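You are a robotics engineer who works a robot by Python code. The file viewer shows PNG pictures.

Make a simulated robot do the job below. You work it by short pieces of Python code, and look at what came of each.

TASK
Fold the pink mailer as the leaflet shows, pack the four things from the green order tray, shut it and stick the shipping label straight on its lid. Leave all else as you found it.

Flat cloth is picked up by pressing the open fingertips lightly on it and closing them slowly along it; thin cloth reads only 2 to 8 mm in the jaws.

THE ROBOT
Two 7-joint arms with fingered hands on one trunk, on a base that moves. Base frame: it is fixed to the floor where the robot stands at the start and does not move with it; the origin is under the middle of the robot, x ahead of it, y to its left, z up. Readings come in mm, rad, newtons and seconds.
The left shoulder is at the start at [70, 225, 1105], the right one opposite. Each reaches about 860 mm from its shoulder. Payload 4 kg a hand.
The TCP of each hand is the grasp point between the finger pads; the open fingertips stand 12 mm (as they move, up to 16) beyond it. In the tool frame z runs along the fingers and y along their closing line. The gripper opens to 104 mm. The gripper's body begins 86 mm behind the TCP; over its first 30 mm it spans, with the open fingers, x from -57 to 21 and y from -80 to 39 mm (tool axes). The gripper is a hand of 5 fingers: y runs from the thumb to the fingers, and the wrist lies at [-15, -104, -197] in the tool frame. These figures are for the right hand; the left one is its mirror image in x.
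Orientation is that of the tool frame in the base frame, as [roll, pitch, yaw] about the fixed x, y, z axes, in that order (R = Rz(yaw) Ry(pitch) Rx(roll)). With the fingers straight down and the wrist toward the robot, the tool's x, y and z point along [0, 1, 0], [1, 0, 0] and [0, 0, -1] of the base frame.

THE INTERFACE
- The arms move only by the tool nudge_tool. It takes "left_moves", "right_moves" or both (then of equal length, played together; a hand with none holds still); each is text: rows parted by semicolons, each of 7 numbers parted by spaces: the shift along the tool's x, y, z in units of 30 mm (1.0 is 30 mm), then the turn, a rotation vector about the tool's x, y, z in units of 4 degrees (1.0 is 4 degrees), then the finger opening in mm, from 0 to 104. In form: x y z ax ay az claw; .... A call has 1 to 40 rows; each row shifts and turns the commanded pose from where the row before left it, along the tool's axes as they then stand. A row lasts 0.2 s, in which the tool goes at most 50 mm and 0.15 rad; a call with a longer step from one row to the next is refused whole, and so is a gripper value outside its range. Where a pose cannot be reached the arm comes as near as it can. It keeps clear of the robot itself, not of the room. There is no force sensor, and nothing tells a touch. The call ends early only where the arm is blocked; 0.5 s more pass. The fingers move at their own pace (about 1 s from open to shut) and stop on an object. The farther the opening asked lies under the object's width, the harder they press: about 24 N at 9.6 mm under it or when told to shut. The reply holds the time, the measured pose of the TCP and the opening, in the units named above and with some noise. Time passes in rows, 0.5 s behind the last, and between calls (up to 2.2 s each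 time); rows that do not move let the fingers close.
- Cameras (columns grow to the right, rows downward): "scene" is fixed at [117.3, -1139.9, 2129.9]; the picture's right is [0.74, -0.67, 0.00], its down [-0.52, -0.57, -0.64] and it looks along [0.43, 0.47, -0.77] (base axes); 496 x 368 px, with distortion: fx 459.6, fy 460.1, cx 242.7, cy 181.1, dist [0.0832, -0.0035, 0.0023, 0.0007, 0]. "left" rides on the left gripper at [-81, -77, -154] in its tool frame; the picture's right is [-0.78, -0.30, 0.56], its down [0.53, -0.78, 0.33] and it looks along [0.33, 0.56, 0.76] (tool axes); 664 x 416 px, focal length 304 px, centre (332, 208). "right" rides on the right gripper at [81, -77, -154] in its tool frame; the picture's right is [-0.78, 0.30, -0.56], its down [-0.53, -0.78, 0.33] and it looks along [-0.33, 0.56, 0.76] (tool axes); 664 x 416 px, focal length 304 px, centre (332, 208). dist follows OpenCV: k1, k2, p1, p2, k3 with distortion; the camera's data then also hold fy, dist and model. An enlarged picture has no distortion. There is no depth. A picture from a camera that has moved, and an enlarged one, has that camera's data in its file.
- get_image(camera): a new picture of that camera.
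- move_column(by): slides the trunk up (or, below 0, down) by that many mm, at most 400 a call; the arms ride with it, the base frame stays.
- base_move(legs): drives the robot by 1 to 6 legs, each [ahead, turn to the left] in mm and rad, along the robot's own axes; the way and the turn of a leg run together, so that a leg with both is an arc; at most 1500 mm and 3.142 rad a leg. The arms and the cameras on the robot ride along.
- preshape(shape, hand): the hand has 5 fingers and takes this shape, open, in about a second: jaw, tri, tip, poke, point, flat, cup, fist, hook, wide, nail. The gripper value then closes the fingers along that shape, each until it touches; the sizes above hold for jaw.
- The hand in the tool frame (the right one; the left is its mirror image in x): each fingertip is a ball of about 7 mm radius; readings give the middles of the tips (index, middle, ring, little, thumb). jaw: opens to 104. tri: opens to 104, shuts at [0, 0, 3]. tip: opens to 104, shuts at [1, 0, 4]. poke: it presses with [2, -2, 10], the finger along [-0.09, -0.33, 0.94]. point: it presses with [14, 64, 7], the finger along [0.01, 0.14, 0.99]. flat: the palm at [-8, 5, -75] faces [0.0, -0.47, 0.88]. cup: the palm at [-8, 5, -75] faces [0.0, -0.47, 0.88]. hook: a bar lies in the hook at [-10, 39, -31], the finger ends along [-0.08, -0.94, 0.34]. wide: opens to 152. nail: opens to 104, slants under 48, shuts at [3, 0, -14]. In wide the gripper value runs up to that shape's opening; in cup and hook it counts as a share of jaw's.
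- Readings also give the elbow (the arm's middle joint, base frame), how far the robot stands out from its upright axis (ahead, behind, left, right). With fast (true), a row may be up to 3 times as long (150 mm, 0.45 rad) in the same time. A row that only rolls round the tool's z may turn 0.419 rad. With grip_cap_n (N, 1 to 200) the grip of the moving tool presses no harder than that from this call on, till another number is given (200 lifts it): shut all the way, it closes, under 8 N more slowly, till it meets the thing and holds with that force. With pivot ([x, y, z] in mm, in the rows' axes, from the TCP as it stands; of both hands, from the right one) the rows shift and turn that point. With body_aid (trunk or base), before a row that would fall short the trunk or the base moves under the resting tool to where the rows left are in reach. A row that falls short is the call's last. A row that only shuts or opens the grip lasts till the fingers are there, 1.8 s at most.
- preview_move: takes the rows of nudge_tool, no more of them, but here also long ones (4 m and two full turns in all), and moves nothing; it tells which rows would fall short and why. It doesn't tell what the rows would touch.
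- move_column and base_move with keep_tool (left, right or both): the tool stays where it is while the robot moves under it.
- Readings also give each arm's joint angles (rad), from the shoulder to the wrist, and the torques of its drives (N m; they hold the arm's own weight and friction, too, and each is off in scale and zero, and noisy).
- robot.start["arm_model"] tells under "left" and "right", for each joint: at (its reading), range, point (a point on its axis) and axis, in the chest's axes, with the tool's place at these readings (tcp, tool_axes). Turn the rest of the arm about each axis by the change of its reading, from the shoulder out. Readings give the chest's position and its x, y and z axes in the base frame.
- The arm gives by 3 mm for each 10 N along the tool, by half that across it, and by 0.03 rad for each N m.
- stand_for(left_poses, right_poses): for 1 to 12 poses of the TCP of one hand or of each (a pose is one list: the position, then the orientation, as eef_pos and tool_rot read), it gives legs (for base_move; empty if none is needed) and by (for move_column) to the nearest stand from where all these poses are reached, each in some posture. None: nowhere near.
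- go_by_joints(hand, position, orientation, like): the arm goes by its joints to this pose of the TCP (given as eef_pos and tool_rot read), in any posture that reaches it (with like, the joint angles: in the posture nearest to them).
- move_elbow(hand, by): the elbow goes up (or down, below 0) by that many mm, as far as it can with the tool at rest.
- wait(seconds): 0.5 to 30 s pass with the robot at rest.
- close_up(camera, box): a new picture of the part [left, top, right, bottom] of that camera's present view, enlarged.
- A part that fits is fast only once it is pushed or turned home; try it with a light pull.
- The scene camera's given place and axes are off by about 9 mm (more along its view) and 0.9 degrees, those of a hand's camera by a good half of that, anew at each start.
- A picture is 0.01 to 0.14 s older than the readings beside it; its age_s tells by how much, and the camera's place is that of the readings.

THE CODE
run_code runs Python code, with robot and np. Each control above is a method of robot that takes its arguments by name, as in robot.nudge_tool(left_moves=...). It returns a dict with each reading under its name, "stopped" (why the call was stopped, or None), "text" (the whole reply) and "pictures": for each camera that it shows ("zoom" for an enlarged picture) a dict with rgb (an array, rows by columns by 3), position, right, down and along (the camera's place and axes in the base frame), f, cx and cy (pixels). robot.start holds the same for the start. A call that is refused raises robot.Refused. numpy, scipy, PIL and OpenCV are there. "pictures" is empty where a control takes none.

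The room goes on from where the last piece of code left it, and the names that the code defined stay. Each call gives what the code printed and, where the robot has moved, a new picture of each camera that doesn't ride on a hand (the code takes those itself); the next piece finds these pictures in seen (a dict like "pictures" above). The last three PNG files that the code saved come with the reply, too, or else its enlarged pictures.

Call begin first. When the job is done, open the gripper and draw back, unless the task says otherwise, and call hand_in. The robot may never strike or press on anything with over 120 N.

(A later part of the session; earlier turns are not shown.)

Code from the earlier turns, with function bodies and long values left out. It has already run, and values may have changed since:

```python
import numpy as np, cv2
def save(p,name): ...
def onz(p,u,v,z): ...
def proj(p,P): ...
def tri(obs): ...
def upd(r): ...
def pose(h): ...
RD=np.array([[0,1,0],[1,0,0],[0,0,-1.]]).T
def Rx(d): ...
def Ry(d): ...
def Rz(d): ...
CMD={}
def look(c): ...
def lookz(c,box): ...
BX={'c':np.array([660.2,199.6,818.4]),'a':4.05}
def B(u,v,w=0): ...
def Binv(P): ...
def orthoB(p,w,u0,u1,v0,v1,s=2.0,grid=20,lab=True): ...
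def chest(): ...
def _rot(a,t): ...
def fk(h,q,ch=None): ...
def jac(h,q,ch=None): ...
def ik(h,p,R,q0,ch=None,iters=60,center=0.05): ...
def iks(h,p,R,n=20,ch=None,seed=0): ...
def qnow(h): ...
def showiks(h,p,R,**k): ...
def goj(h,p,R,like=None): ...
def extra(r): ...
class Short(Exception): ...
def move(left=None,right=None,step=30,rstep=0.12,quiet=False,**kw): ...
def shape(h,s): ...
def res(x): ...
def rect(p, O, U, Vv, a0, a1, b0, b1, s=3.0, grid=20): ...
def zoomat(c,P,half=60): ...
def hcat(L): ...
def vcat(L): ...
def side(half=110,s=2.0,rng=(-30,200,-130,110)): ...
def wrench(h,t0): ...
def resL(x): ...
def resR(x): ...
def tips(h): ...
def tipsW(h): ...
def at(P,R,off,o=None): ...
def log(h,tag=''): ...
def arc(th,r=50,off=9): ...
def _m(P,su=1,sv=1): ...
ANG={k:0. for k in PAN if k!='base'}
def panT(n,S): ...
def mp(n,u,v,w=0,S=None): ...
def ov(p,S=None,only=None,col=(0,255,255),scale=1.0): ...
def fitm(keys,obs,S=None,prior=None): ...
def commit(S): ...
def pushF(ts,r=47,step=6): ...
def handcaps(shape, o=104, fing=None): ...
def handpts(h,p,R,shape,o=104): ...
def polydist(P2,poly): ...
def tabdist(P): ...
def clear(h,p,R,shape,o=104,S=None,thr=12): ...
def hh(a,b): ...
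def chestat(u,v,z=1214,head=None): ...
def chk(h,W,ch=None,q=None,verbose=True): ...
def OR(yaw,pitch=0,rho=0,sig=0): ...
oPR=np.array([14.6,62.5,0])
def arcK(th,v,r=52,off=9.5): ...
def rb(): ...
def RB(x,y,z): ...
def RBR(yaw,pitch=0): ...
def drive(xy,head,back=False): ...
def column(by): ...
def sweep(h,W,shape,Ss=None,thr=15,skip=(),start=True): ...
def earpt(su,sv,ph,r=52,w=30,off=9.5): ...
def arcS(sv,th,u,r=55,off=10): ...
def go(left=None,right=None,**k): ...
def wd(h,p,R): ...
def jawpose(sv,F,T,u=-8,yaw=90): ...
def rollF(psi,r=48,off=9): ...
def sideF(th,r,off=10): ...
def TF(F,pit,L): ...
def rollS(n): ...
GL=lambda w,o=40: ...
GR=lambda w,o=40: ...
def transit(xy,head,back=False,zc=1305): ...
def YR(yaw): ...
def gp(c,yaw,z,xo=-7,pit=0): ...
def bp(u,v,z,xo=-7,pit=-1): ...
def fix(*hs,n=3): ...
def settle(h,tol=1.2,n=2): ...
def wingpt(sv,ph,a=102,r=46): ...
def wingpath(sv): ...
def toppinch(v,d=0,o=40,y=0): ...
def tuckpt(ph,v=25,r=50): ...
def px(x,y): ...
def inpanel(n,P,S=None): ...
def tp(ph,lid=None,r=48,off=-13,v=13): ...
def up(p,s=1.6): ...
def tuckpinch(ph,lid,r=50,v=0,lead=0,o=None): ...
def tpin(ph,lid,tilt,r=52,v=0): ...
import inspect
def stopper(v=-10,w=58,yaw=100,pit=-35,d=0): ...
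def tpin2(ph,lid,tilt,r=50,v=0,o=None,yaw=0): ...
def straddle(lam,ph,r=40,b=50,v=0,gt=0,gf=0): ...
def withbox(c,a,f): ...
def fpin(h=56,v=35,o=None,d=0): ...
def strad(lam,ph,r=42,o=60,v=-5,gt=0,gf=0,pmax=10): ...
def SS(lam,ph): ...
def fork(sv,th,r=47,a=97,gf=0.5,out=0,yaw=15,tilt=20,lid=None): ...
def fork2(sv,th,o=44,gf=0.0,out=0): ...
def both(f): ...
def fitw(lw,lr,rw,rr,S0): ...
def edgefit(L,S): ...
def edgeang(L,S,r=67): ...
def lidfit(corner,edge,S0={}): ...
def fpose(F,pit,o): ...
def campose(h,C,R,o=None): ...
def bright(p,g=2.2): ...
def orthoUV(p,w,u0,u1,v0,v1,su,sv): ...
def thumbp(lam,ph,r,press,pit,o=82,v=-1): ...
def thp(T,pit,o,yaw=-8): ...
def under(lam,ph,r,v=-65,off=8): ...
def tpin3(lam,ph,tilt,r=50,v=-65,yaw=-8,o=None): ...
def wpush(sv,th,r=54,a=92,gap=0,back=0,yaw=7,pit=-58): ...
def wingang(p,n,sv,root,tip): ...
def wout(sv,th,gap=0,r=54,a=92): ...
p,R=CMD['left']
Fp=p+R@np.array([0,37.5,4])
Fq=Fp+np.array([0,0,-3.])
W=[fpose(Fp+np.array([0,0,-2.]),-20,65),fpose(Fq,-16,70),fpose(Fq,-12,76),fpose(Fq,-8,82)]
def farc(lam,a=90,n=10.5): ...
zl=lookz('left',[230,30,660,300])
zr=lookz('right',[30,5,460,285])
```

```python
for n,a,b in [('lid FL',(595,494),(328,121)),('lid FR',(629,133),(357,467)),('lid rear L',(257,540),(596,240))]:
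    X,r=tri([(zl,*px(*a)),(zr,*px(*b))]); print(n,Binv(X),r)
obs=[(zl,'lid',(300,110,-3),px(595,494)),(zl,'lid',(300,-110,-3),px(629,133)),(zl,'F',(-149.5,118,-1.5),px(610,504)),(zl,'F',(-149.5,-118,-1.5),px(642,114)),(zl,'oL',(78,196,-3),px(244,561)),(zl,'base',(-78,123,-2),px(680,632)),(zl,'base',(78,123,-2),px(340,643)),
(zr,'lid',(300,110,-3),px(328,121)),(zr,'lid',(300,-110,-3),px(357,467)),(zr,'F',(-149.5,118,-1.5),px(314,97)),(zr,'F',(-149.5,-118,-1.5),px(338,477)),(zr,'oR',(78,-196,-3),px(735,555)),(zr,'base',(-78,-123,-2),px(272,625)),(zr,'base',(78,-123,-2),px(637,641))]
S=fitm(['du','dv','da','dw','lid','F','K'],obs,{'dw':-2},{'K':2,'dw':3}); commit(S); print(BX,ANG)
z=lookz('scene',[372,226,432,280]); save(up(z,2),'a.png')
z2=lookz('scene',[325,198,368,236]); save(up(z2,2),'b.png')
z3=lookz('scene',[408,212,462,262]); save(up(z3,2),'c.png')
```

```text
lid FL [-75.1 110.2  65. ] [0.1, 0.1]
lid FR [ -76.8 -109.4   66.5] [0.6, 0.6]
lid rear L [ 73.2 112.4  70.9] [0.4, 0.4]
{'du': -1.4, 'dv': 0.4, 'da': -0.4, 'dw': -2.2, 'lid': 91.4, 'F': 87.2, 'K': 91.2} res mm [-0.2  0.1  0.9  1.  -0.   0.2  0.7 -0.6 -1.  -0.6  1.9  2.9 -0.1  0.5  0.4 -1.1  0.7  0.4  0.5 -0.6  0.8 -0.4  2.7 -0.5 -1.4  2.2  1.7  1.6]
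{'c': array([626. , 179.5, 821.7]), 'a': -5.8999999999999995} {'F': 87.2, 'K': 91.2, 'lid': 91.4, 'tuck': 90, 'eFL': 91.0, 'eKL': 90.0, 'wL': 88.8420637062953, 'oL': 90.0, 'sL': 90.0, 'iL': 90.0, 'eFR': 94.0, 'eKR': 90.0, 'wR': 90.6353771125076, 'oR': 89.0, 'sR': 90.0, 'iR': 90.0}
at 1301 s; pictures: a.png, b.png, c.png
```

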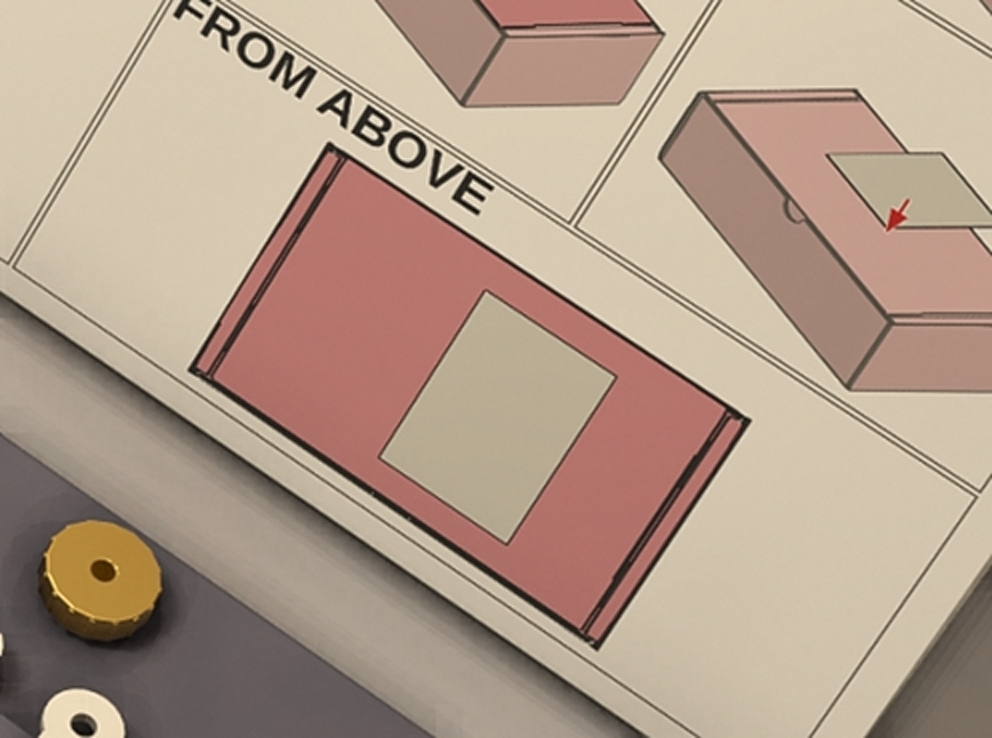

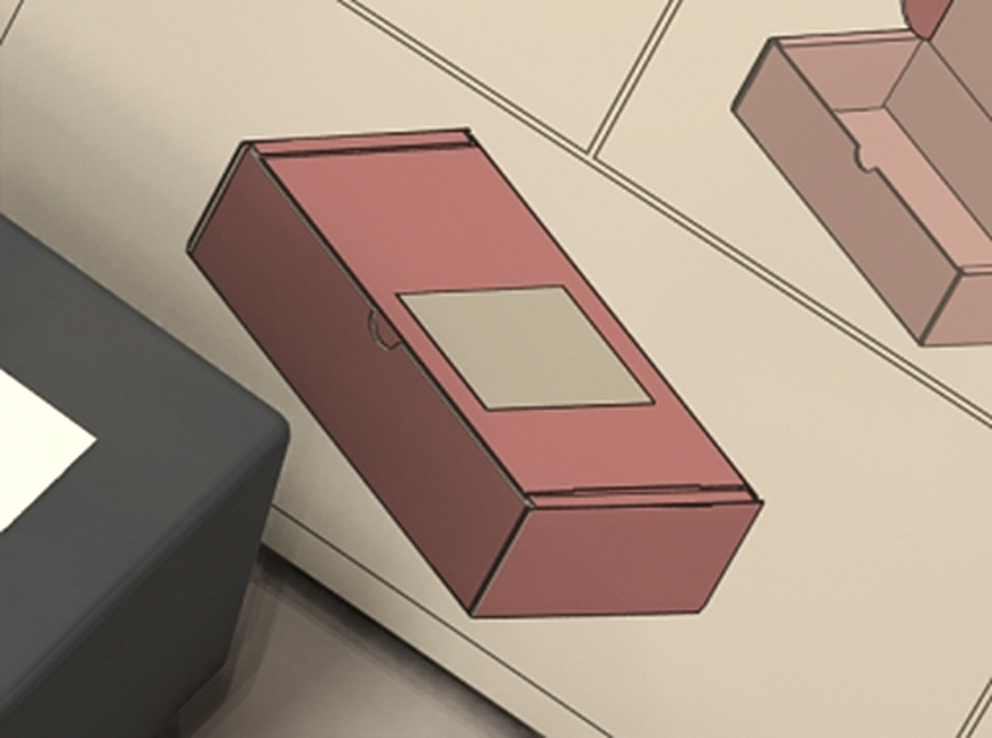

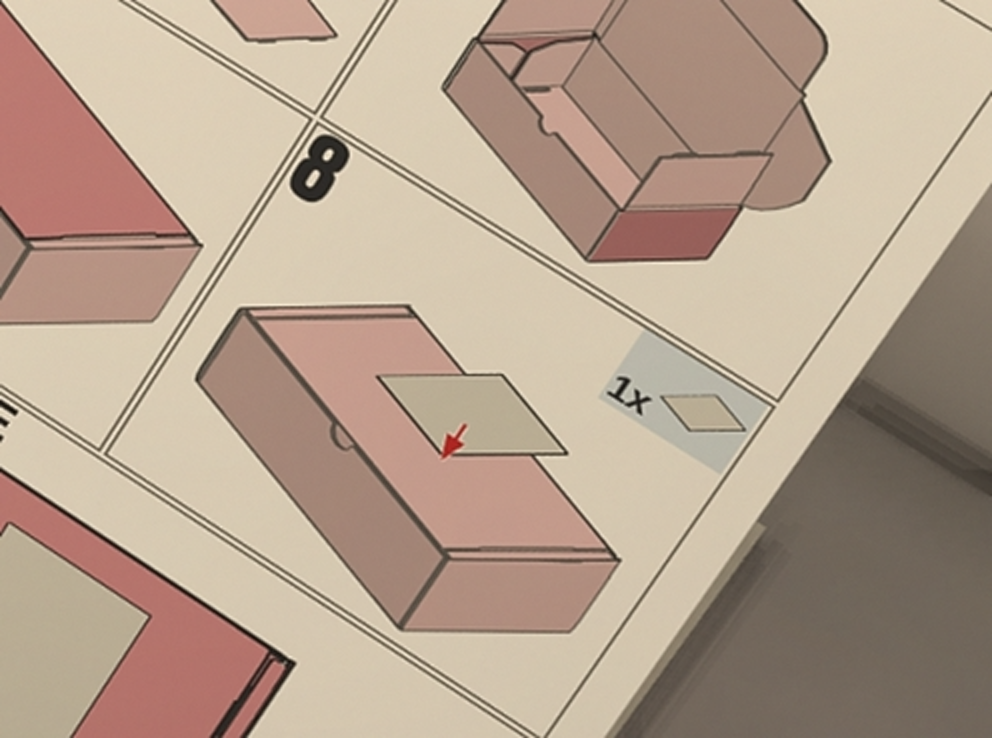

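```python
H=cv2.getPerspectiveTransform(np.float32([[330,144],[750,420],[598,649],[190,370]]),np.float32([[78.5,124],[78.5,-124],[-78.5,-124],[-78.5,124]]))
L=cv2.perspectiveTransform(np.float32([[[486,290],[616,377],[508,545],[380,457]]]),H)[0]; print(L,L.mean(0))
z=lookz('scene',[275,190,345,255]); save(up(z,2),'a.png')
for zz in (870,880,890): print(zz,[onz(z,*q,zz)[:2].round(0).tolist() for q in [(232,98),(337,163),(211,297),(105,215)]])
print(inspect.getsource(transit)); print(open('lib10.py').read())
```

```text
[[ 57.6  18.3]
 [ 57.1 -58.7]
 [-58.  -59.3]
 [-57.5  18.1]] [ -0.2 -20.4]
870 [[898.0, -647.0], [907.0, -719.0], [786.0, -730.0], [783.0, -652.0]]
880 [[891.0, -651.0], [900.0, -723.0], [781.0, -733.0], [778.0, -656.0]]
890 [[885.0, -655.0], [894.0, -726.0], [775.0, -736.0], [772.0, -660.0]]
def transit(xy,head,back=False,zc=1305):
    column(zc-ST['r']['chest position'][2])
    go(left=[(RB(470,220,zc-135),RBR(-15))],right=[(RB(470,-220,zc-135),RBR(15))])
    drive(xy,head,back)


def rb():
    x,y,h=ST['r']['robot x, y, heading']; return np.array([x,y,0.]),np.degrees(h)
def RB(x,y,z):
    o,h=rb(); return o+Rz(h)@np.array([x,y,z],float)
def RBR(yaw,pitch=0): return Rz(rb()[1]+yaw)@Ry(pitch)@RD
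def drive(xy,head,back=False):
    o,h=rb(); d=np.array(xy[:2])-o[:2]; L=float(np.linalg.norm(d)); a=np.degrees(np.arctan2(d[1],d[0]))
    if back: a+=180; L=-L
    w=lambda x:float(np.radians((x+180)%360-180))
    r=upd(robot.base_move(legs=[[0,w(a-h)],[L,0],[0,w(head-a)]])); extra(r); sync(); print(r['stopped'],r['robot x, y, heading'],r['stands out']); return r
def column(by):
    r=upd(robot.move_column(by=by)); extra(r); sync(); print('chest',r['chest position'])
at 1301 s; pictures: a.png
```

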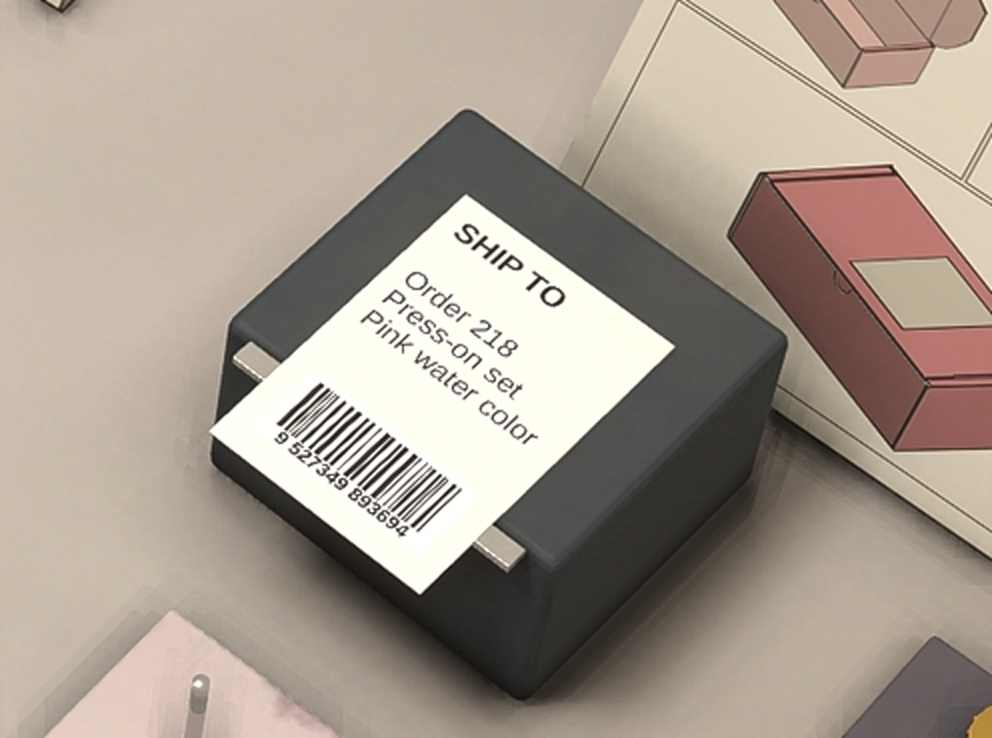

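```python
go(left=[(B(-40,215,270),OR(-45,-15),60)],right=[(B(-10,-230,215),OR(45,-20),0)],step=30)
shape('right','tri')
transit((180,-470),4.0)
print(qnow('left').round(2).tolist(),qnow('right').round(2).tolist())
pr=look('right'); pl=look('left'); save(up(pr),'a.png'); save(up(pl),'b.png')
```

```text
left at [ 608.2  400.2 1092.5] err [-0.1  2.7  0.8] roterr [0.3 0.1 0.1] open 58.7
right at [ 593.7  -49.1 1037.3] err [ 1.3 -0.9  0.6] roterr [ 0.4 -0.3 -0.4] open 0.1
right tri 96.9 [[8.8, 58.6, 3.0], [-8.9, 54.7, 5.3], [-25.1, -9.1, -58.8], [-35.8, -8.8, -62.3], [2.0, -51.9, 2.9]]
chest [136.4, 138.5, 1306.1]
left at [ 581.6  397.4 1172.1] err [-0.8  0.2  2.1] roterr [-0.3 -0.2  0.1] open 58.8
right at [ 622.9  -42.  1172.5] err [-0.4 -1.1  2.5] roterr [-0.   0.1  0.3] open 96.7
None [174.9, -467.3, 0.113] [547.0, 270.0, 589.0, 564.0]
[1.3, 1.13, -1.02, 2.27, 1.19, -1.43, 0.82] [0.91, 0.93, -0.52, 2.25, 1.09, -1.7, 0.66]
at 1319 s; pictures: scene, a.png, b.png
```

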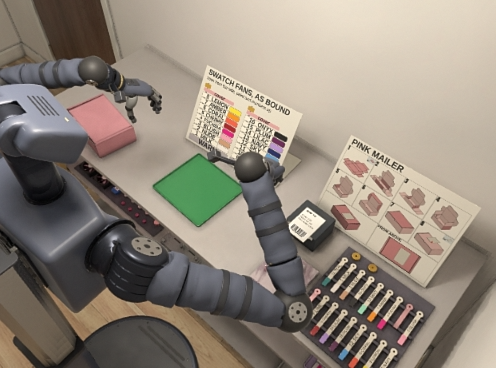

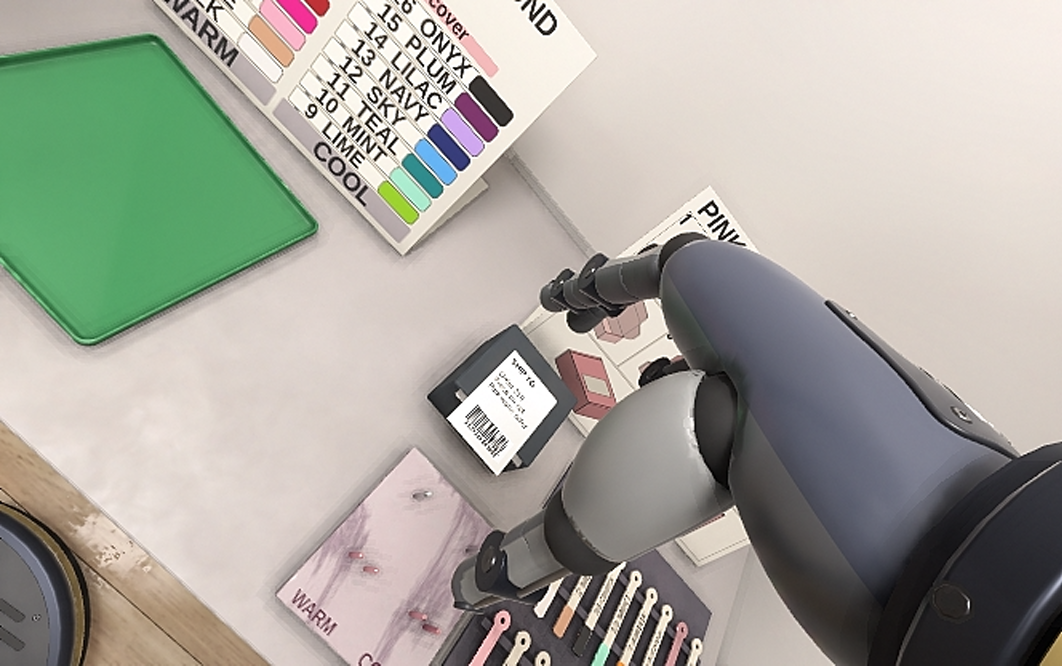

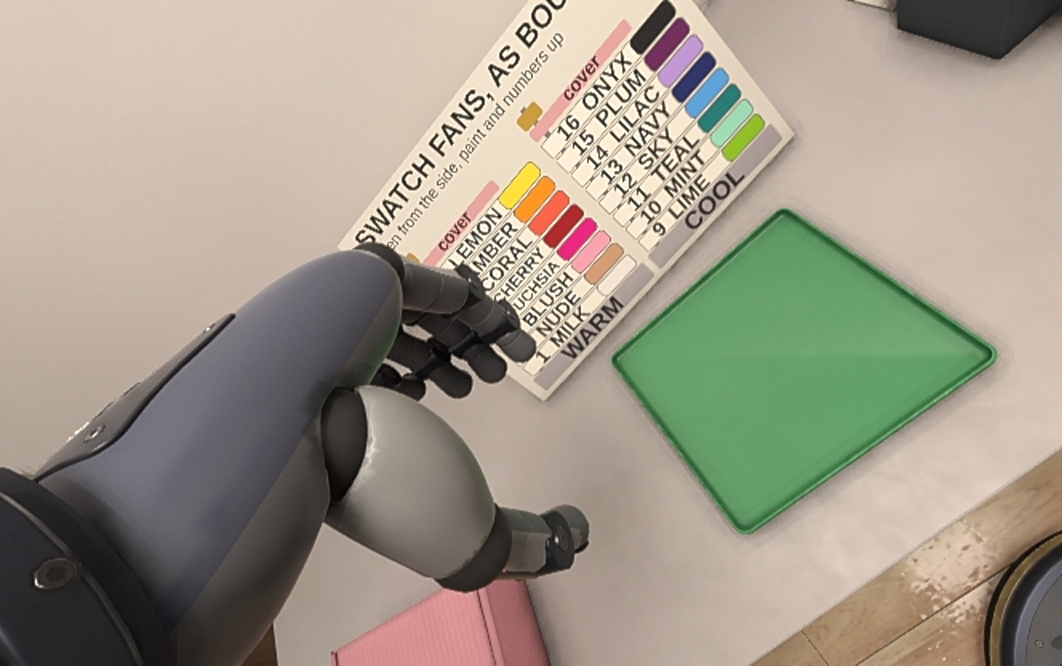

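```python
import inspect
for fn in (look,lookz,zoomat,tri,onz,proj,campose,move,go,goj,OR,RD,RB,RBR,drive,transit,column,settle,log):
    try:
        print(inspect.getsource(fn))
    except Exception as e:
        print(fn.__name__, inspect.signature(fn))
pr=look('right'); pl=look('left'); ps=look('scene')
save(hcat([up(pr),up(pl)]) if False else up(pr),'r.png')
```

```text
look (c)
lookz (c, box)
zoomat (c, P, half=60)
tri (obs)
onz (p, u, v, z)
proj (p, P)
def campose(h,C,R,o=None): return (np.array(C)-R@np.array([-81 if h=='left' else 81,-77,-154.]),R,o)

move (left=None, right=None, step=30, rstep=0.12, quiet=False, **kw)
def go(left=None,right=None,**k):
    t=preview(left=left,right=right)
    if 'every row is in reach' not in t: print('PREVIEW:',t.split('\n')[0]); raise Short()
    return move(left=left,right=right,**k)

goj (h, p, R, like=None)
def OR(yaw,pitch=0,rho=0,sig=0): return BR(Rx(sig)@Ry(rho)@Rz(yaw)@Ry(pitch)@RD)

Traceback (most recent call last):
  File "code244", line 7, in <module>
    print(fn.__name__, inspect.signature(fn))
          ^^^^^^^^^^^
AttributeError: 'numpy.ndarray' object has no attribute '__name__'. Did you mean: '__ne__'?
at 1319 s; pictures: none, as the robot has not moved
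```

```python
print(RD)
pr=look('right'); pl=look('left'); ps=look('scene')
save(up(pr),'r.png'); save(up(pl),'l.png'); save(up(ps,2),'s.png')
```

```text
[[ 0.  1.  0.]
 [ 1.  0.  0.]
 [ 0.  0. -1.]]
at 1321 s; pictures: r.png, l.png, s.png
```

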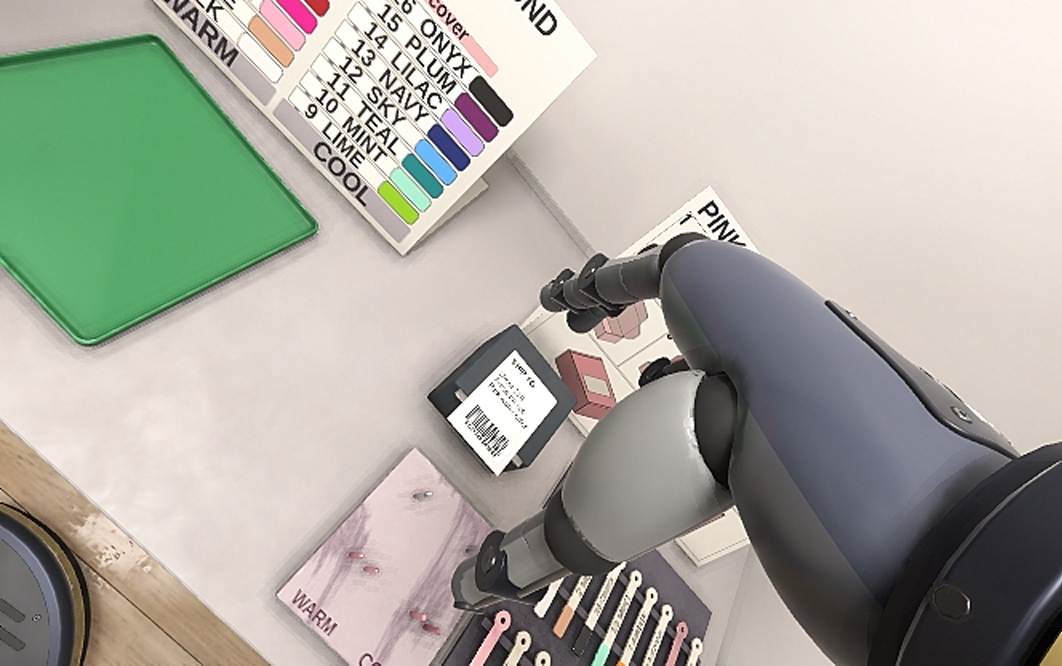

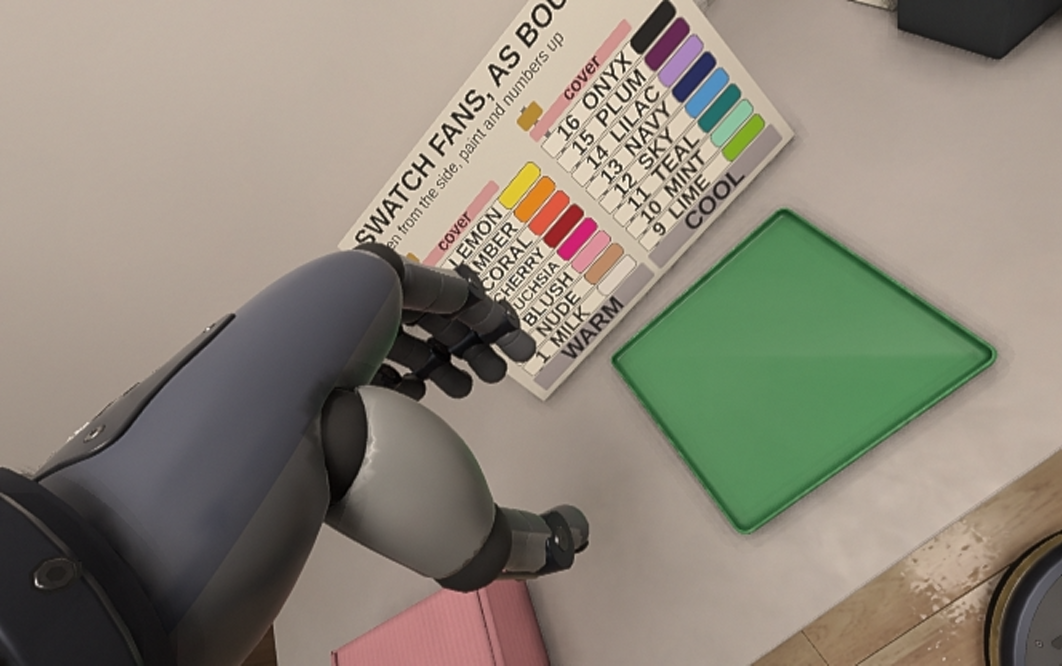

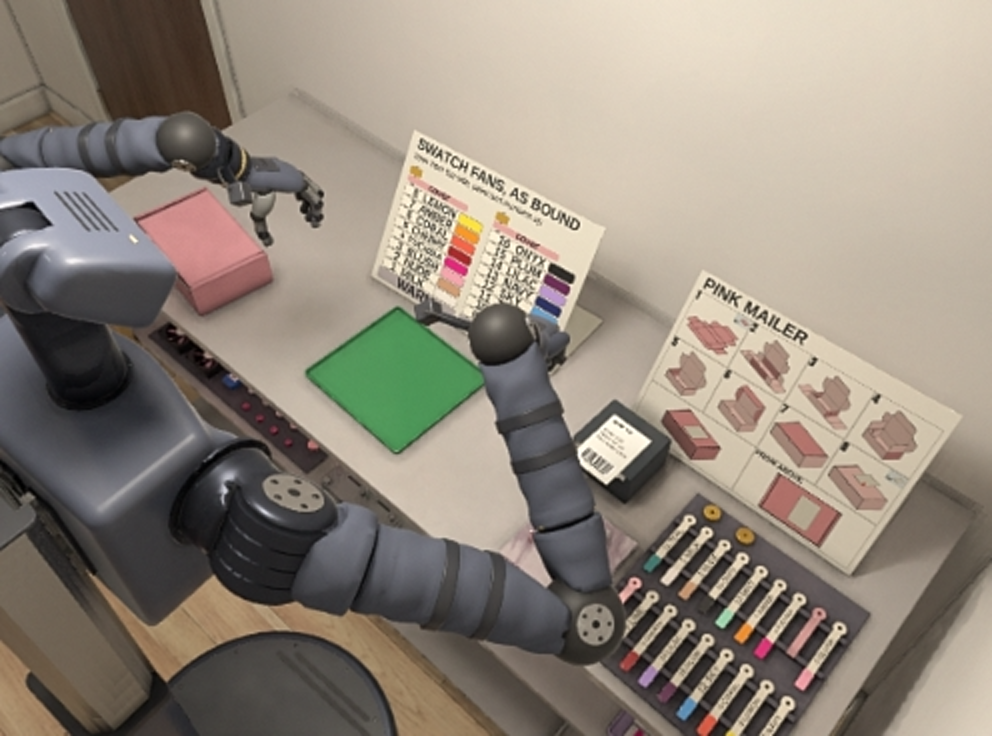

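```python
z1=lookz('right',[255,195,375,305]); save(z1,'z1.png'); print(z1['rgb'].shape, z1['position'])
print(CMD['right'],pose('right'))
```

```text
(416, 664, 3) [ 567.1 -592.1 1322.2]
(array([ 670. , -639.8, 1172.1]), array([[-0.4,  0.9, -0. ],
       [ 0.9,  0.4, -0. ],
       [-0. , -0. , -1. ]])) (array([ 670. , -639.8, 1172.1]), array([[-0.4,  0.9, -0. ],
       [ 0.9,  0.4, -0. ],
       [-0. , -0. , -1. ]]))
at 1323 s; pictures: z1.png
```

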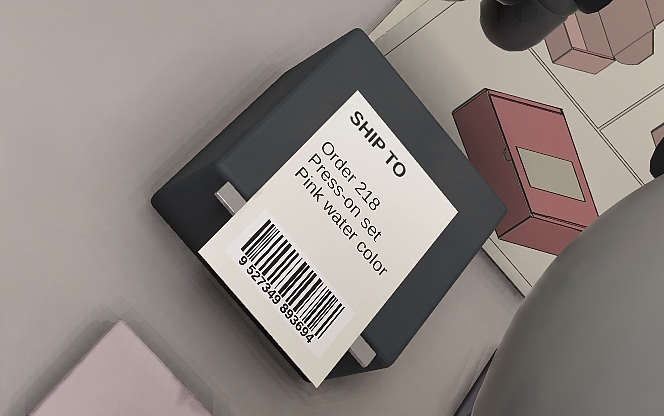

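```python
def W(yaw,pitch=0,roll=0): return Rz(yaw)@Ry(pitch)@Rx(roll)@RD
print(np.round(W(21.5),2), np.round(RBR(15),2))
go(right=[((690,-520,1060),W(5,-10))])
p=look('right'); save(up(p),'r.png')
z2=zoomat('right',np.array([830,-690,890.]),half=70); save(z2,'z2.png'); print(z2['position'])
```

```text
[[-0.4  0.9  0. ]
 [ 0.9  0.4  0. ]
 [ 0.   0.  -1. ]] [[-0.4  0.9  0. ]
 [ 0.9  0.4  0. ]
 [ 0.   0.  -1. ]]
right at [ 691.1 -520.1 1060. ] err [ 1.1 -0.1  0. ] roterr [-0.3 -0.1 -0.1] open 96.7
[ 579.6 -448.3 1195.6]
at 1327 s; pictures: scene, r.png, z2.png
```

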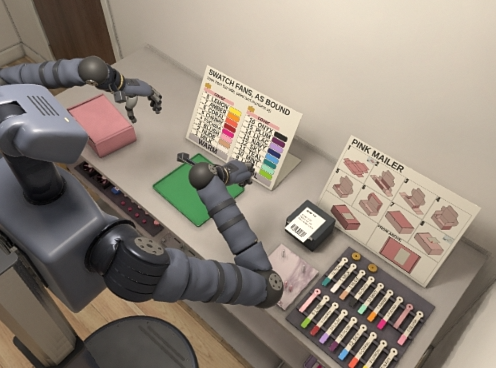

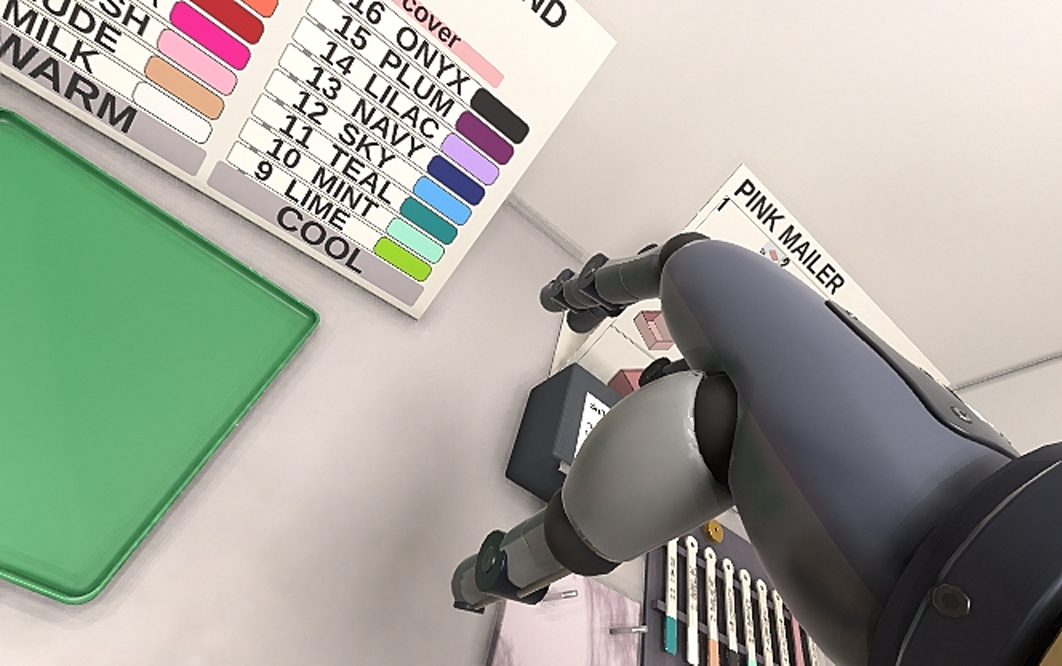

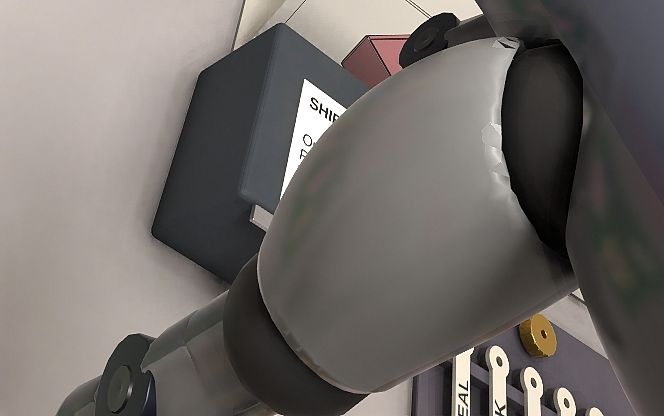

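```python
go(right=[((690,-540,1060),W(-22,-10))])
p2=look('right'); save(up(p2),'r.png')
z2=zoomat('right',np.array([830,-690,890.]),half=70); save(z2,'z2.png'); print(z2['position'])
```

```text
right at [ 690.  -539.4 1060.5] err [0.  0.6 0.5] roterr [ 0.1  0.2 -0.2] open 96.7
[ 624.5 -425.6 1195.1]
at 1332 s; pictures: scene, r.png, z2.png
```

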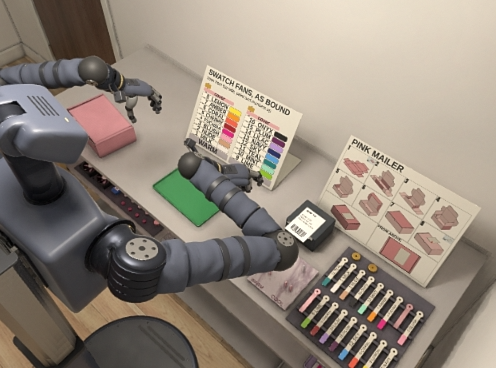

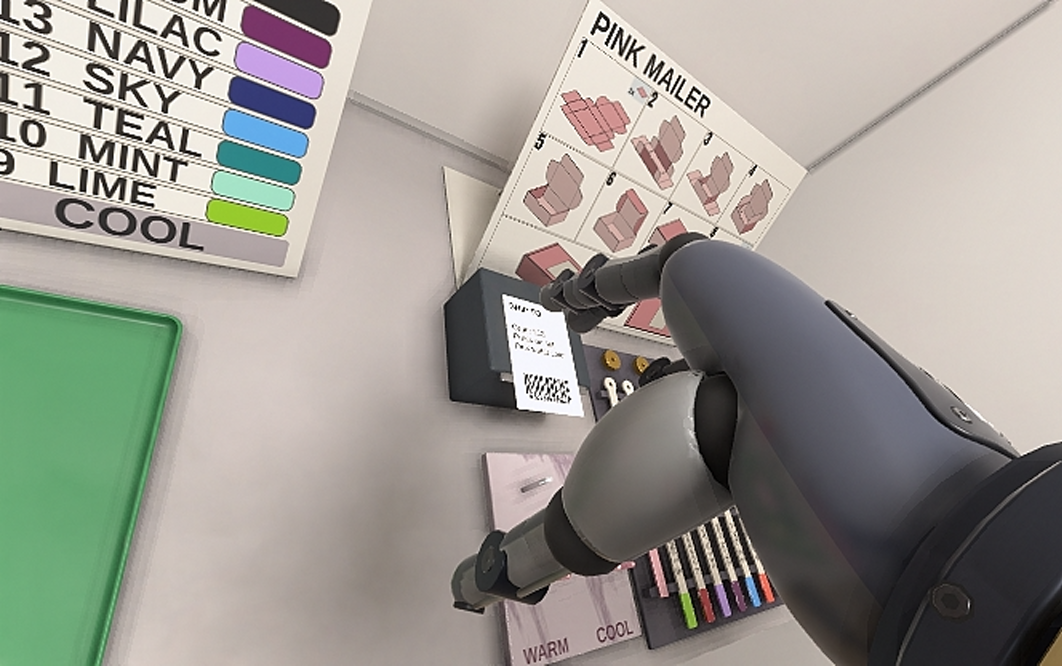

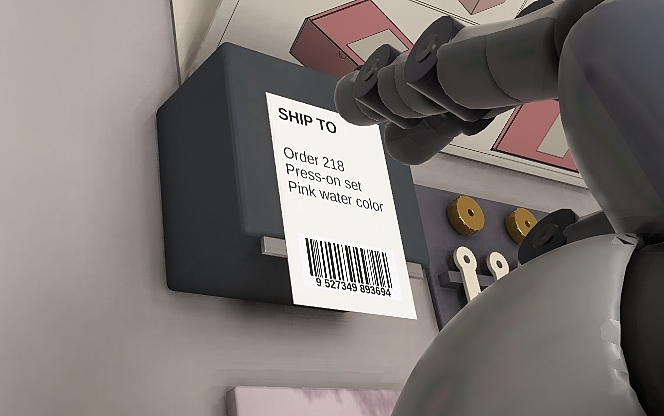

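```python
c={'farL':((357.5,90.5),(266,93)),'nearL':((198,251),(293.5,304)),'nearR':((317,388),(417,319)),
'barL':((228,180.5),(261,237)),'barR':((376,355),(423,265))}
for kx,(a,b) in c.items():
    print(kx,tri([(z1,*a),(z2,*b)]))
save(hcat([up(z1,1.6),]),'z1.png'); save(up(z2,1.6),'z2.png')
```

```text
farL (array([ 884.9, -652.3,  893.2]), [0.9, 0.9])
nearL (array([ 772.2, -657. ,  893. ]), [0.9, 0.9])
nearR (array([ 775.8, -733. ,  892.5]), [1.1, 1.1])
barL (array([ 803.9, -643.9,  890.7]), [0.7, 0.7])
barR (array([ 806.3, -742.8,  893.6]), [1.1, 1.1])
at 1332 s; pictures: z1.png, z2.png
```

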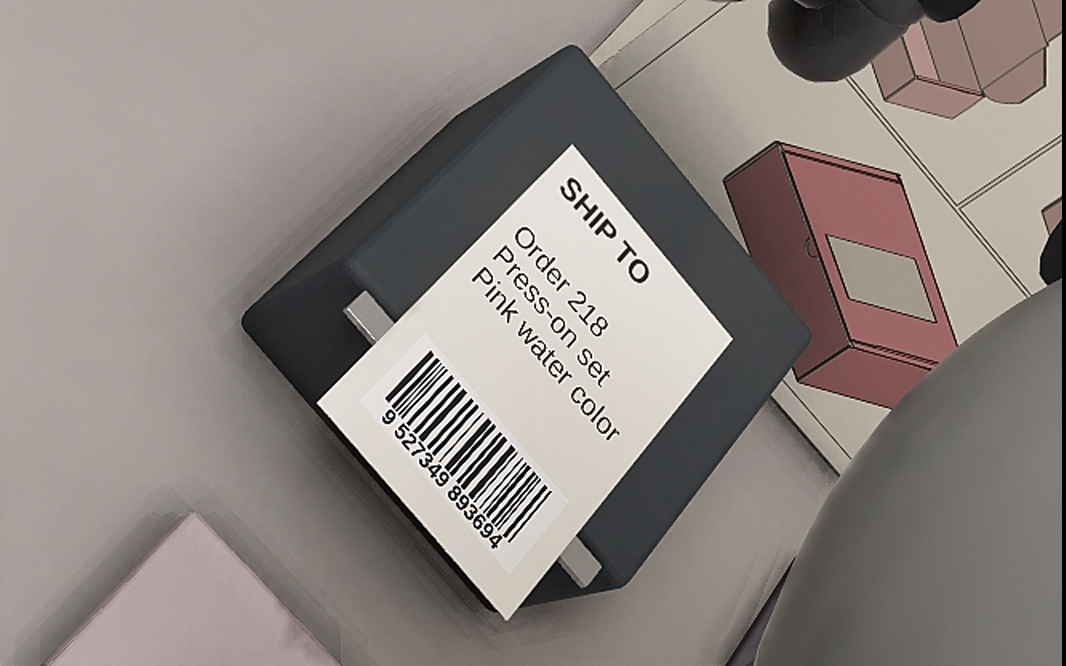

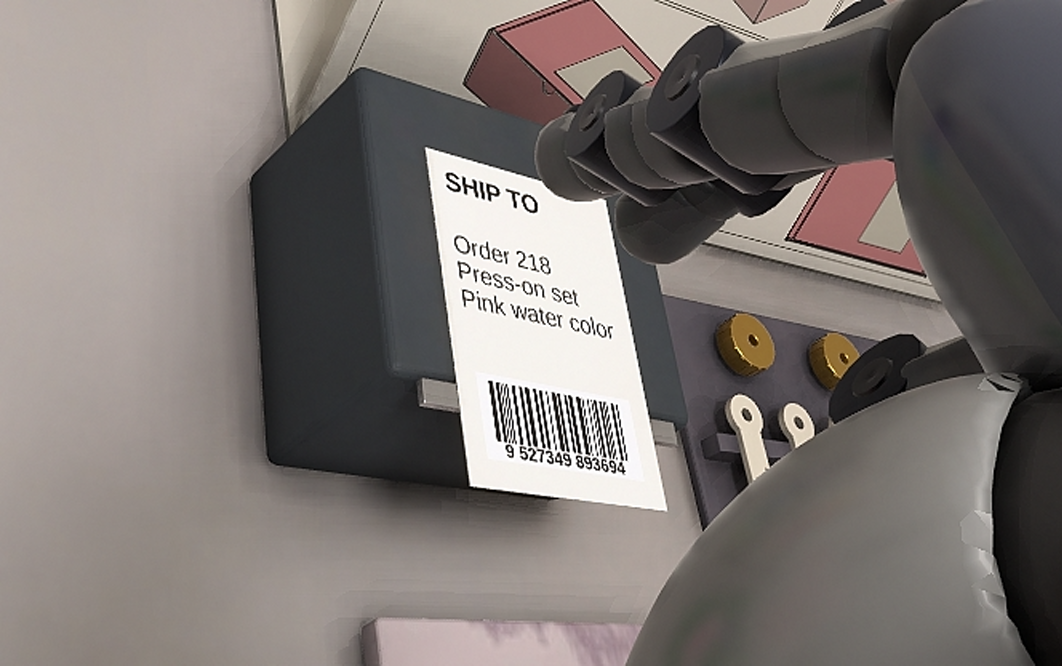

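```python
go(right=[((600,-570,1060),W(-15,0))])
p3=look('right'); save(up(p3),'r.png')
z3=zoomat('right',np.array([690,-715,840.]),half=70); save(up(z3),'z3.png'); print(z3['position'])
z3l=zoomat('right',np.array([830,-690,890.]),half=60)
go(right=[((600,-700,1060),W(15,0))])
p4=look('right')
z4=zoomat('right',np.array([690,-715,840.]),half=80); save(up(z4),'z4.png'); print(z4['position'])
z4l=zoomat('right',np.array([830,-690,890.]),half=60)
```

```text
right at [ 596.5 -570.7 1061.4] err [-3.5 -0.7  1.4] roterr [-0.1 -0.2 -0.1] open 96.7
[ 540.7 -471.8 1212.1]
PREVIEW: right hand would fall short: row 1 (row 1: joint 4 at its end (1 is at the shoulder); short by 87.0 mm and 0.349 rad; another posture of the arm reaches the last pose; with body_aid the robot looks for a place from which the rows are in reach)
Traceback (most recent call last):
  File "code250", line 6, in <module>
    go(right=[((600,-700,1060),W(15,0))])
    ~~^^^^^^^^^^^^^^^^^^^^^^^^^^^^^^^^^^^
  File "code82", line 4, in go
    if 'every row is in reach' not in t: print('PREVIEW:',t.split('\n')[0]); raise Short()
                                                                             ^^^^^^^^^^^^^
Short
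at 1337 s; pictures: scene, r.png, z3.png
```

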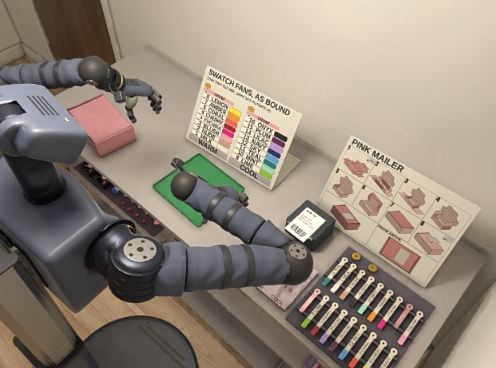

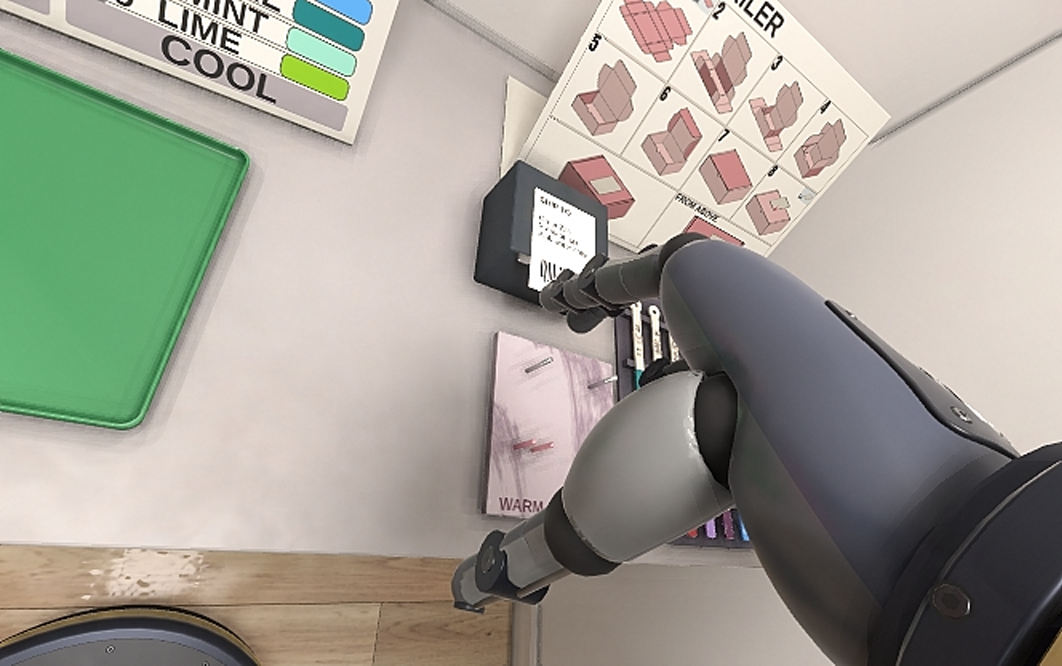

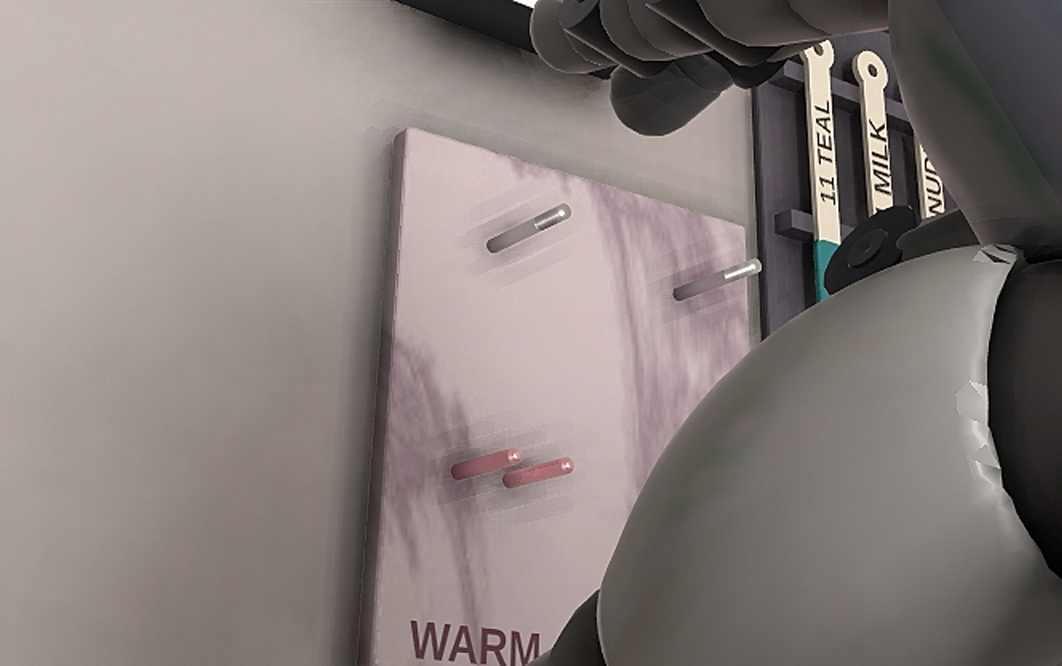

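```python
print('steel peg L top',tri([(z3,*px(564,212)),(pr,*px(429,494)),(p2,*px(549,480))]))
print('steel peg L base',tri([(z3,*px(493,246)),(pr,*px(414,495)),(p2,*px(522,489))]))
print('pink peg 1 top',tri([(z3,*px(515,456)),(pr,*px(362,557))]))
print('pink peg 2 top',tri([(z3,*px(567,465)),(pr,*px(377,571))]))
print('corner',tri([(z3,*px(409,128)),(pr,*px(415,447)),(p2,*px(486,452))]))
print('steel R top',onz(z3,*px(755,267),865), 'base',onz(z3,*px(679,294),830))
zz=zoomat('right',np.array([1010,-1000,930.]),half=60); 
zl=lookz('right',[455,105,520,150]); save(up(zl),'zl.png')
```

```text
steel peg L top (array([ 721.6, -701.9,  869.1]), [1.1, 1.4, 1.8])
steel peg L base (array([ 722.7, -701.5,  829.5]), [2.0, 1.4, 2.6])
pink peg 1 top (array([ 645.8, -700.2,  858.1]), [0.2, 0.2])
pink peg 2 top (array([ 647.1, -718.2,  859.2]), [0.5, 0.5])
corner (array([ 755.3, -666.7,  826.1]), [1.8, 1.1, 2.3])
steel R top [ 728.6 -786.1  865. ] base [ 726.5 -781.8  830. ]
at 1339 s; pictures: zl.png
```

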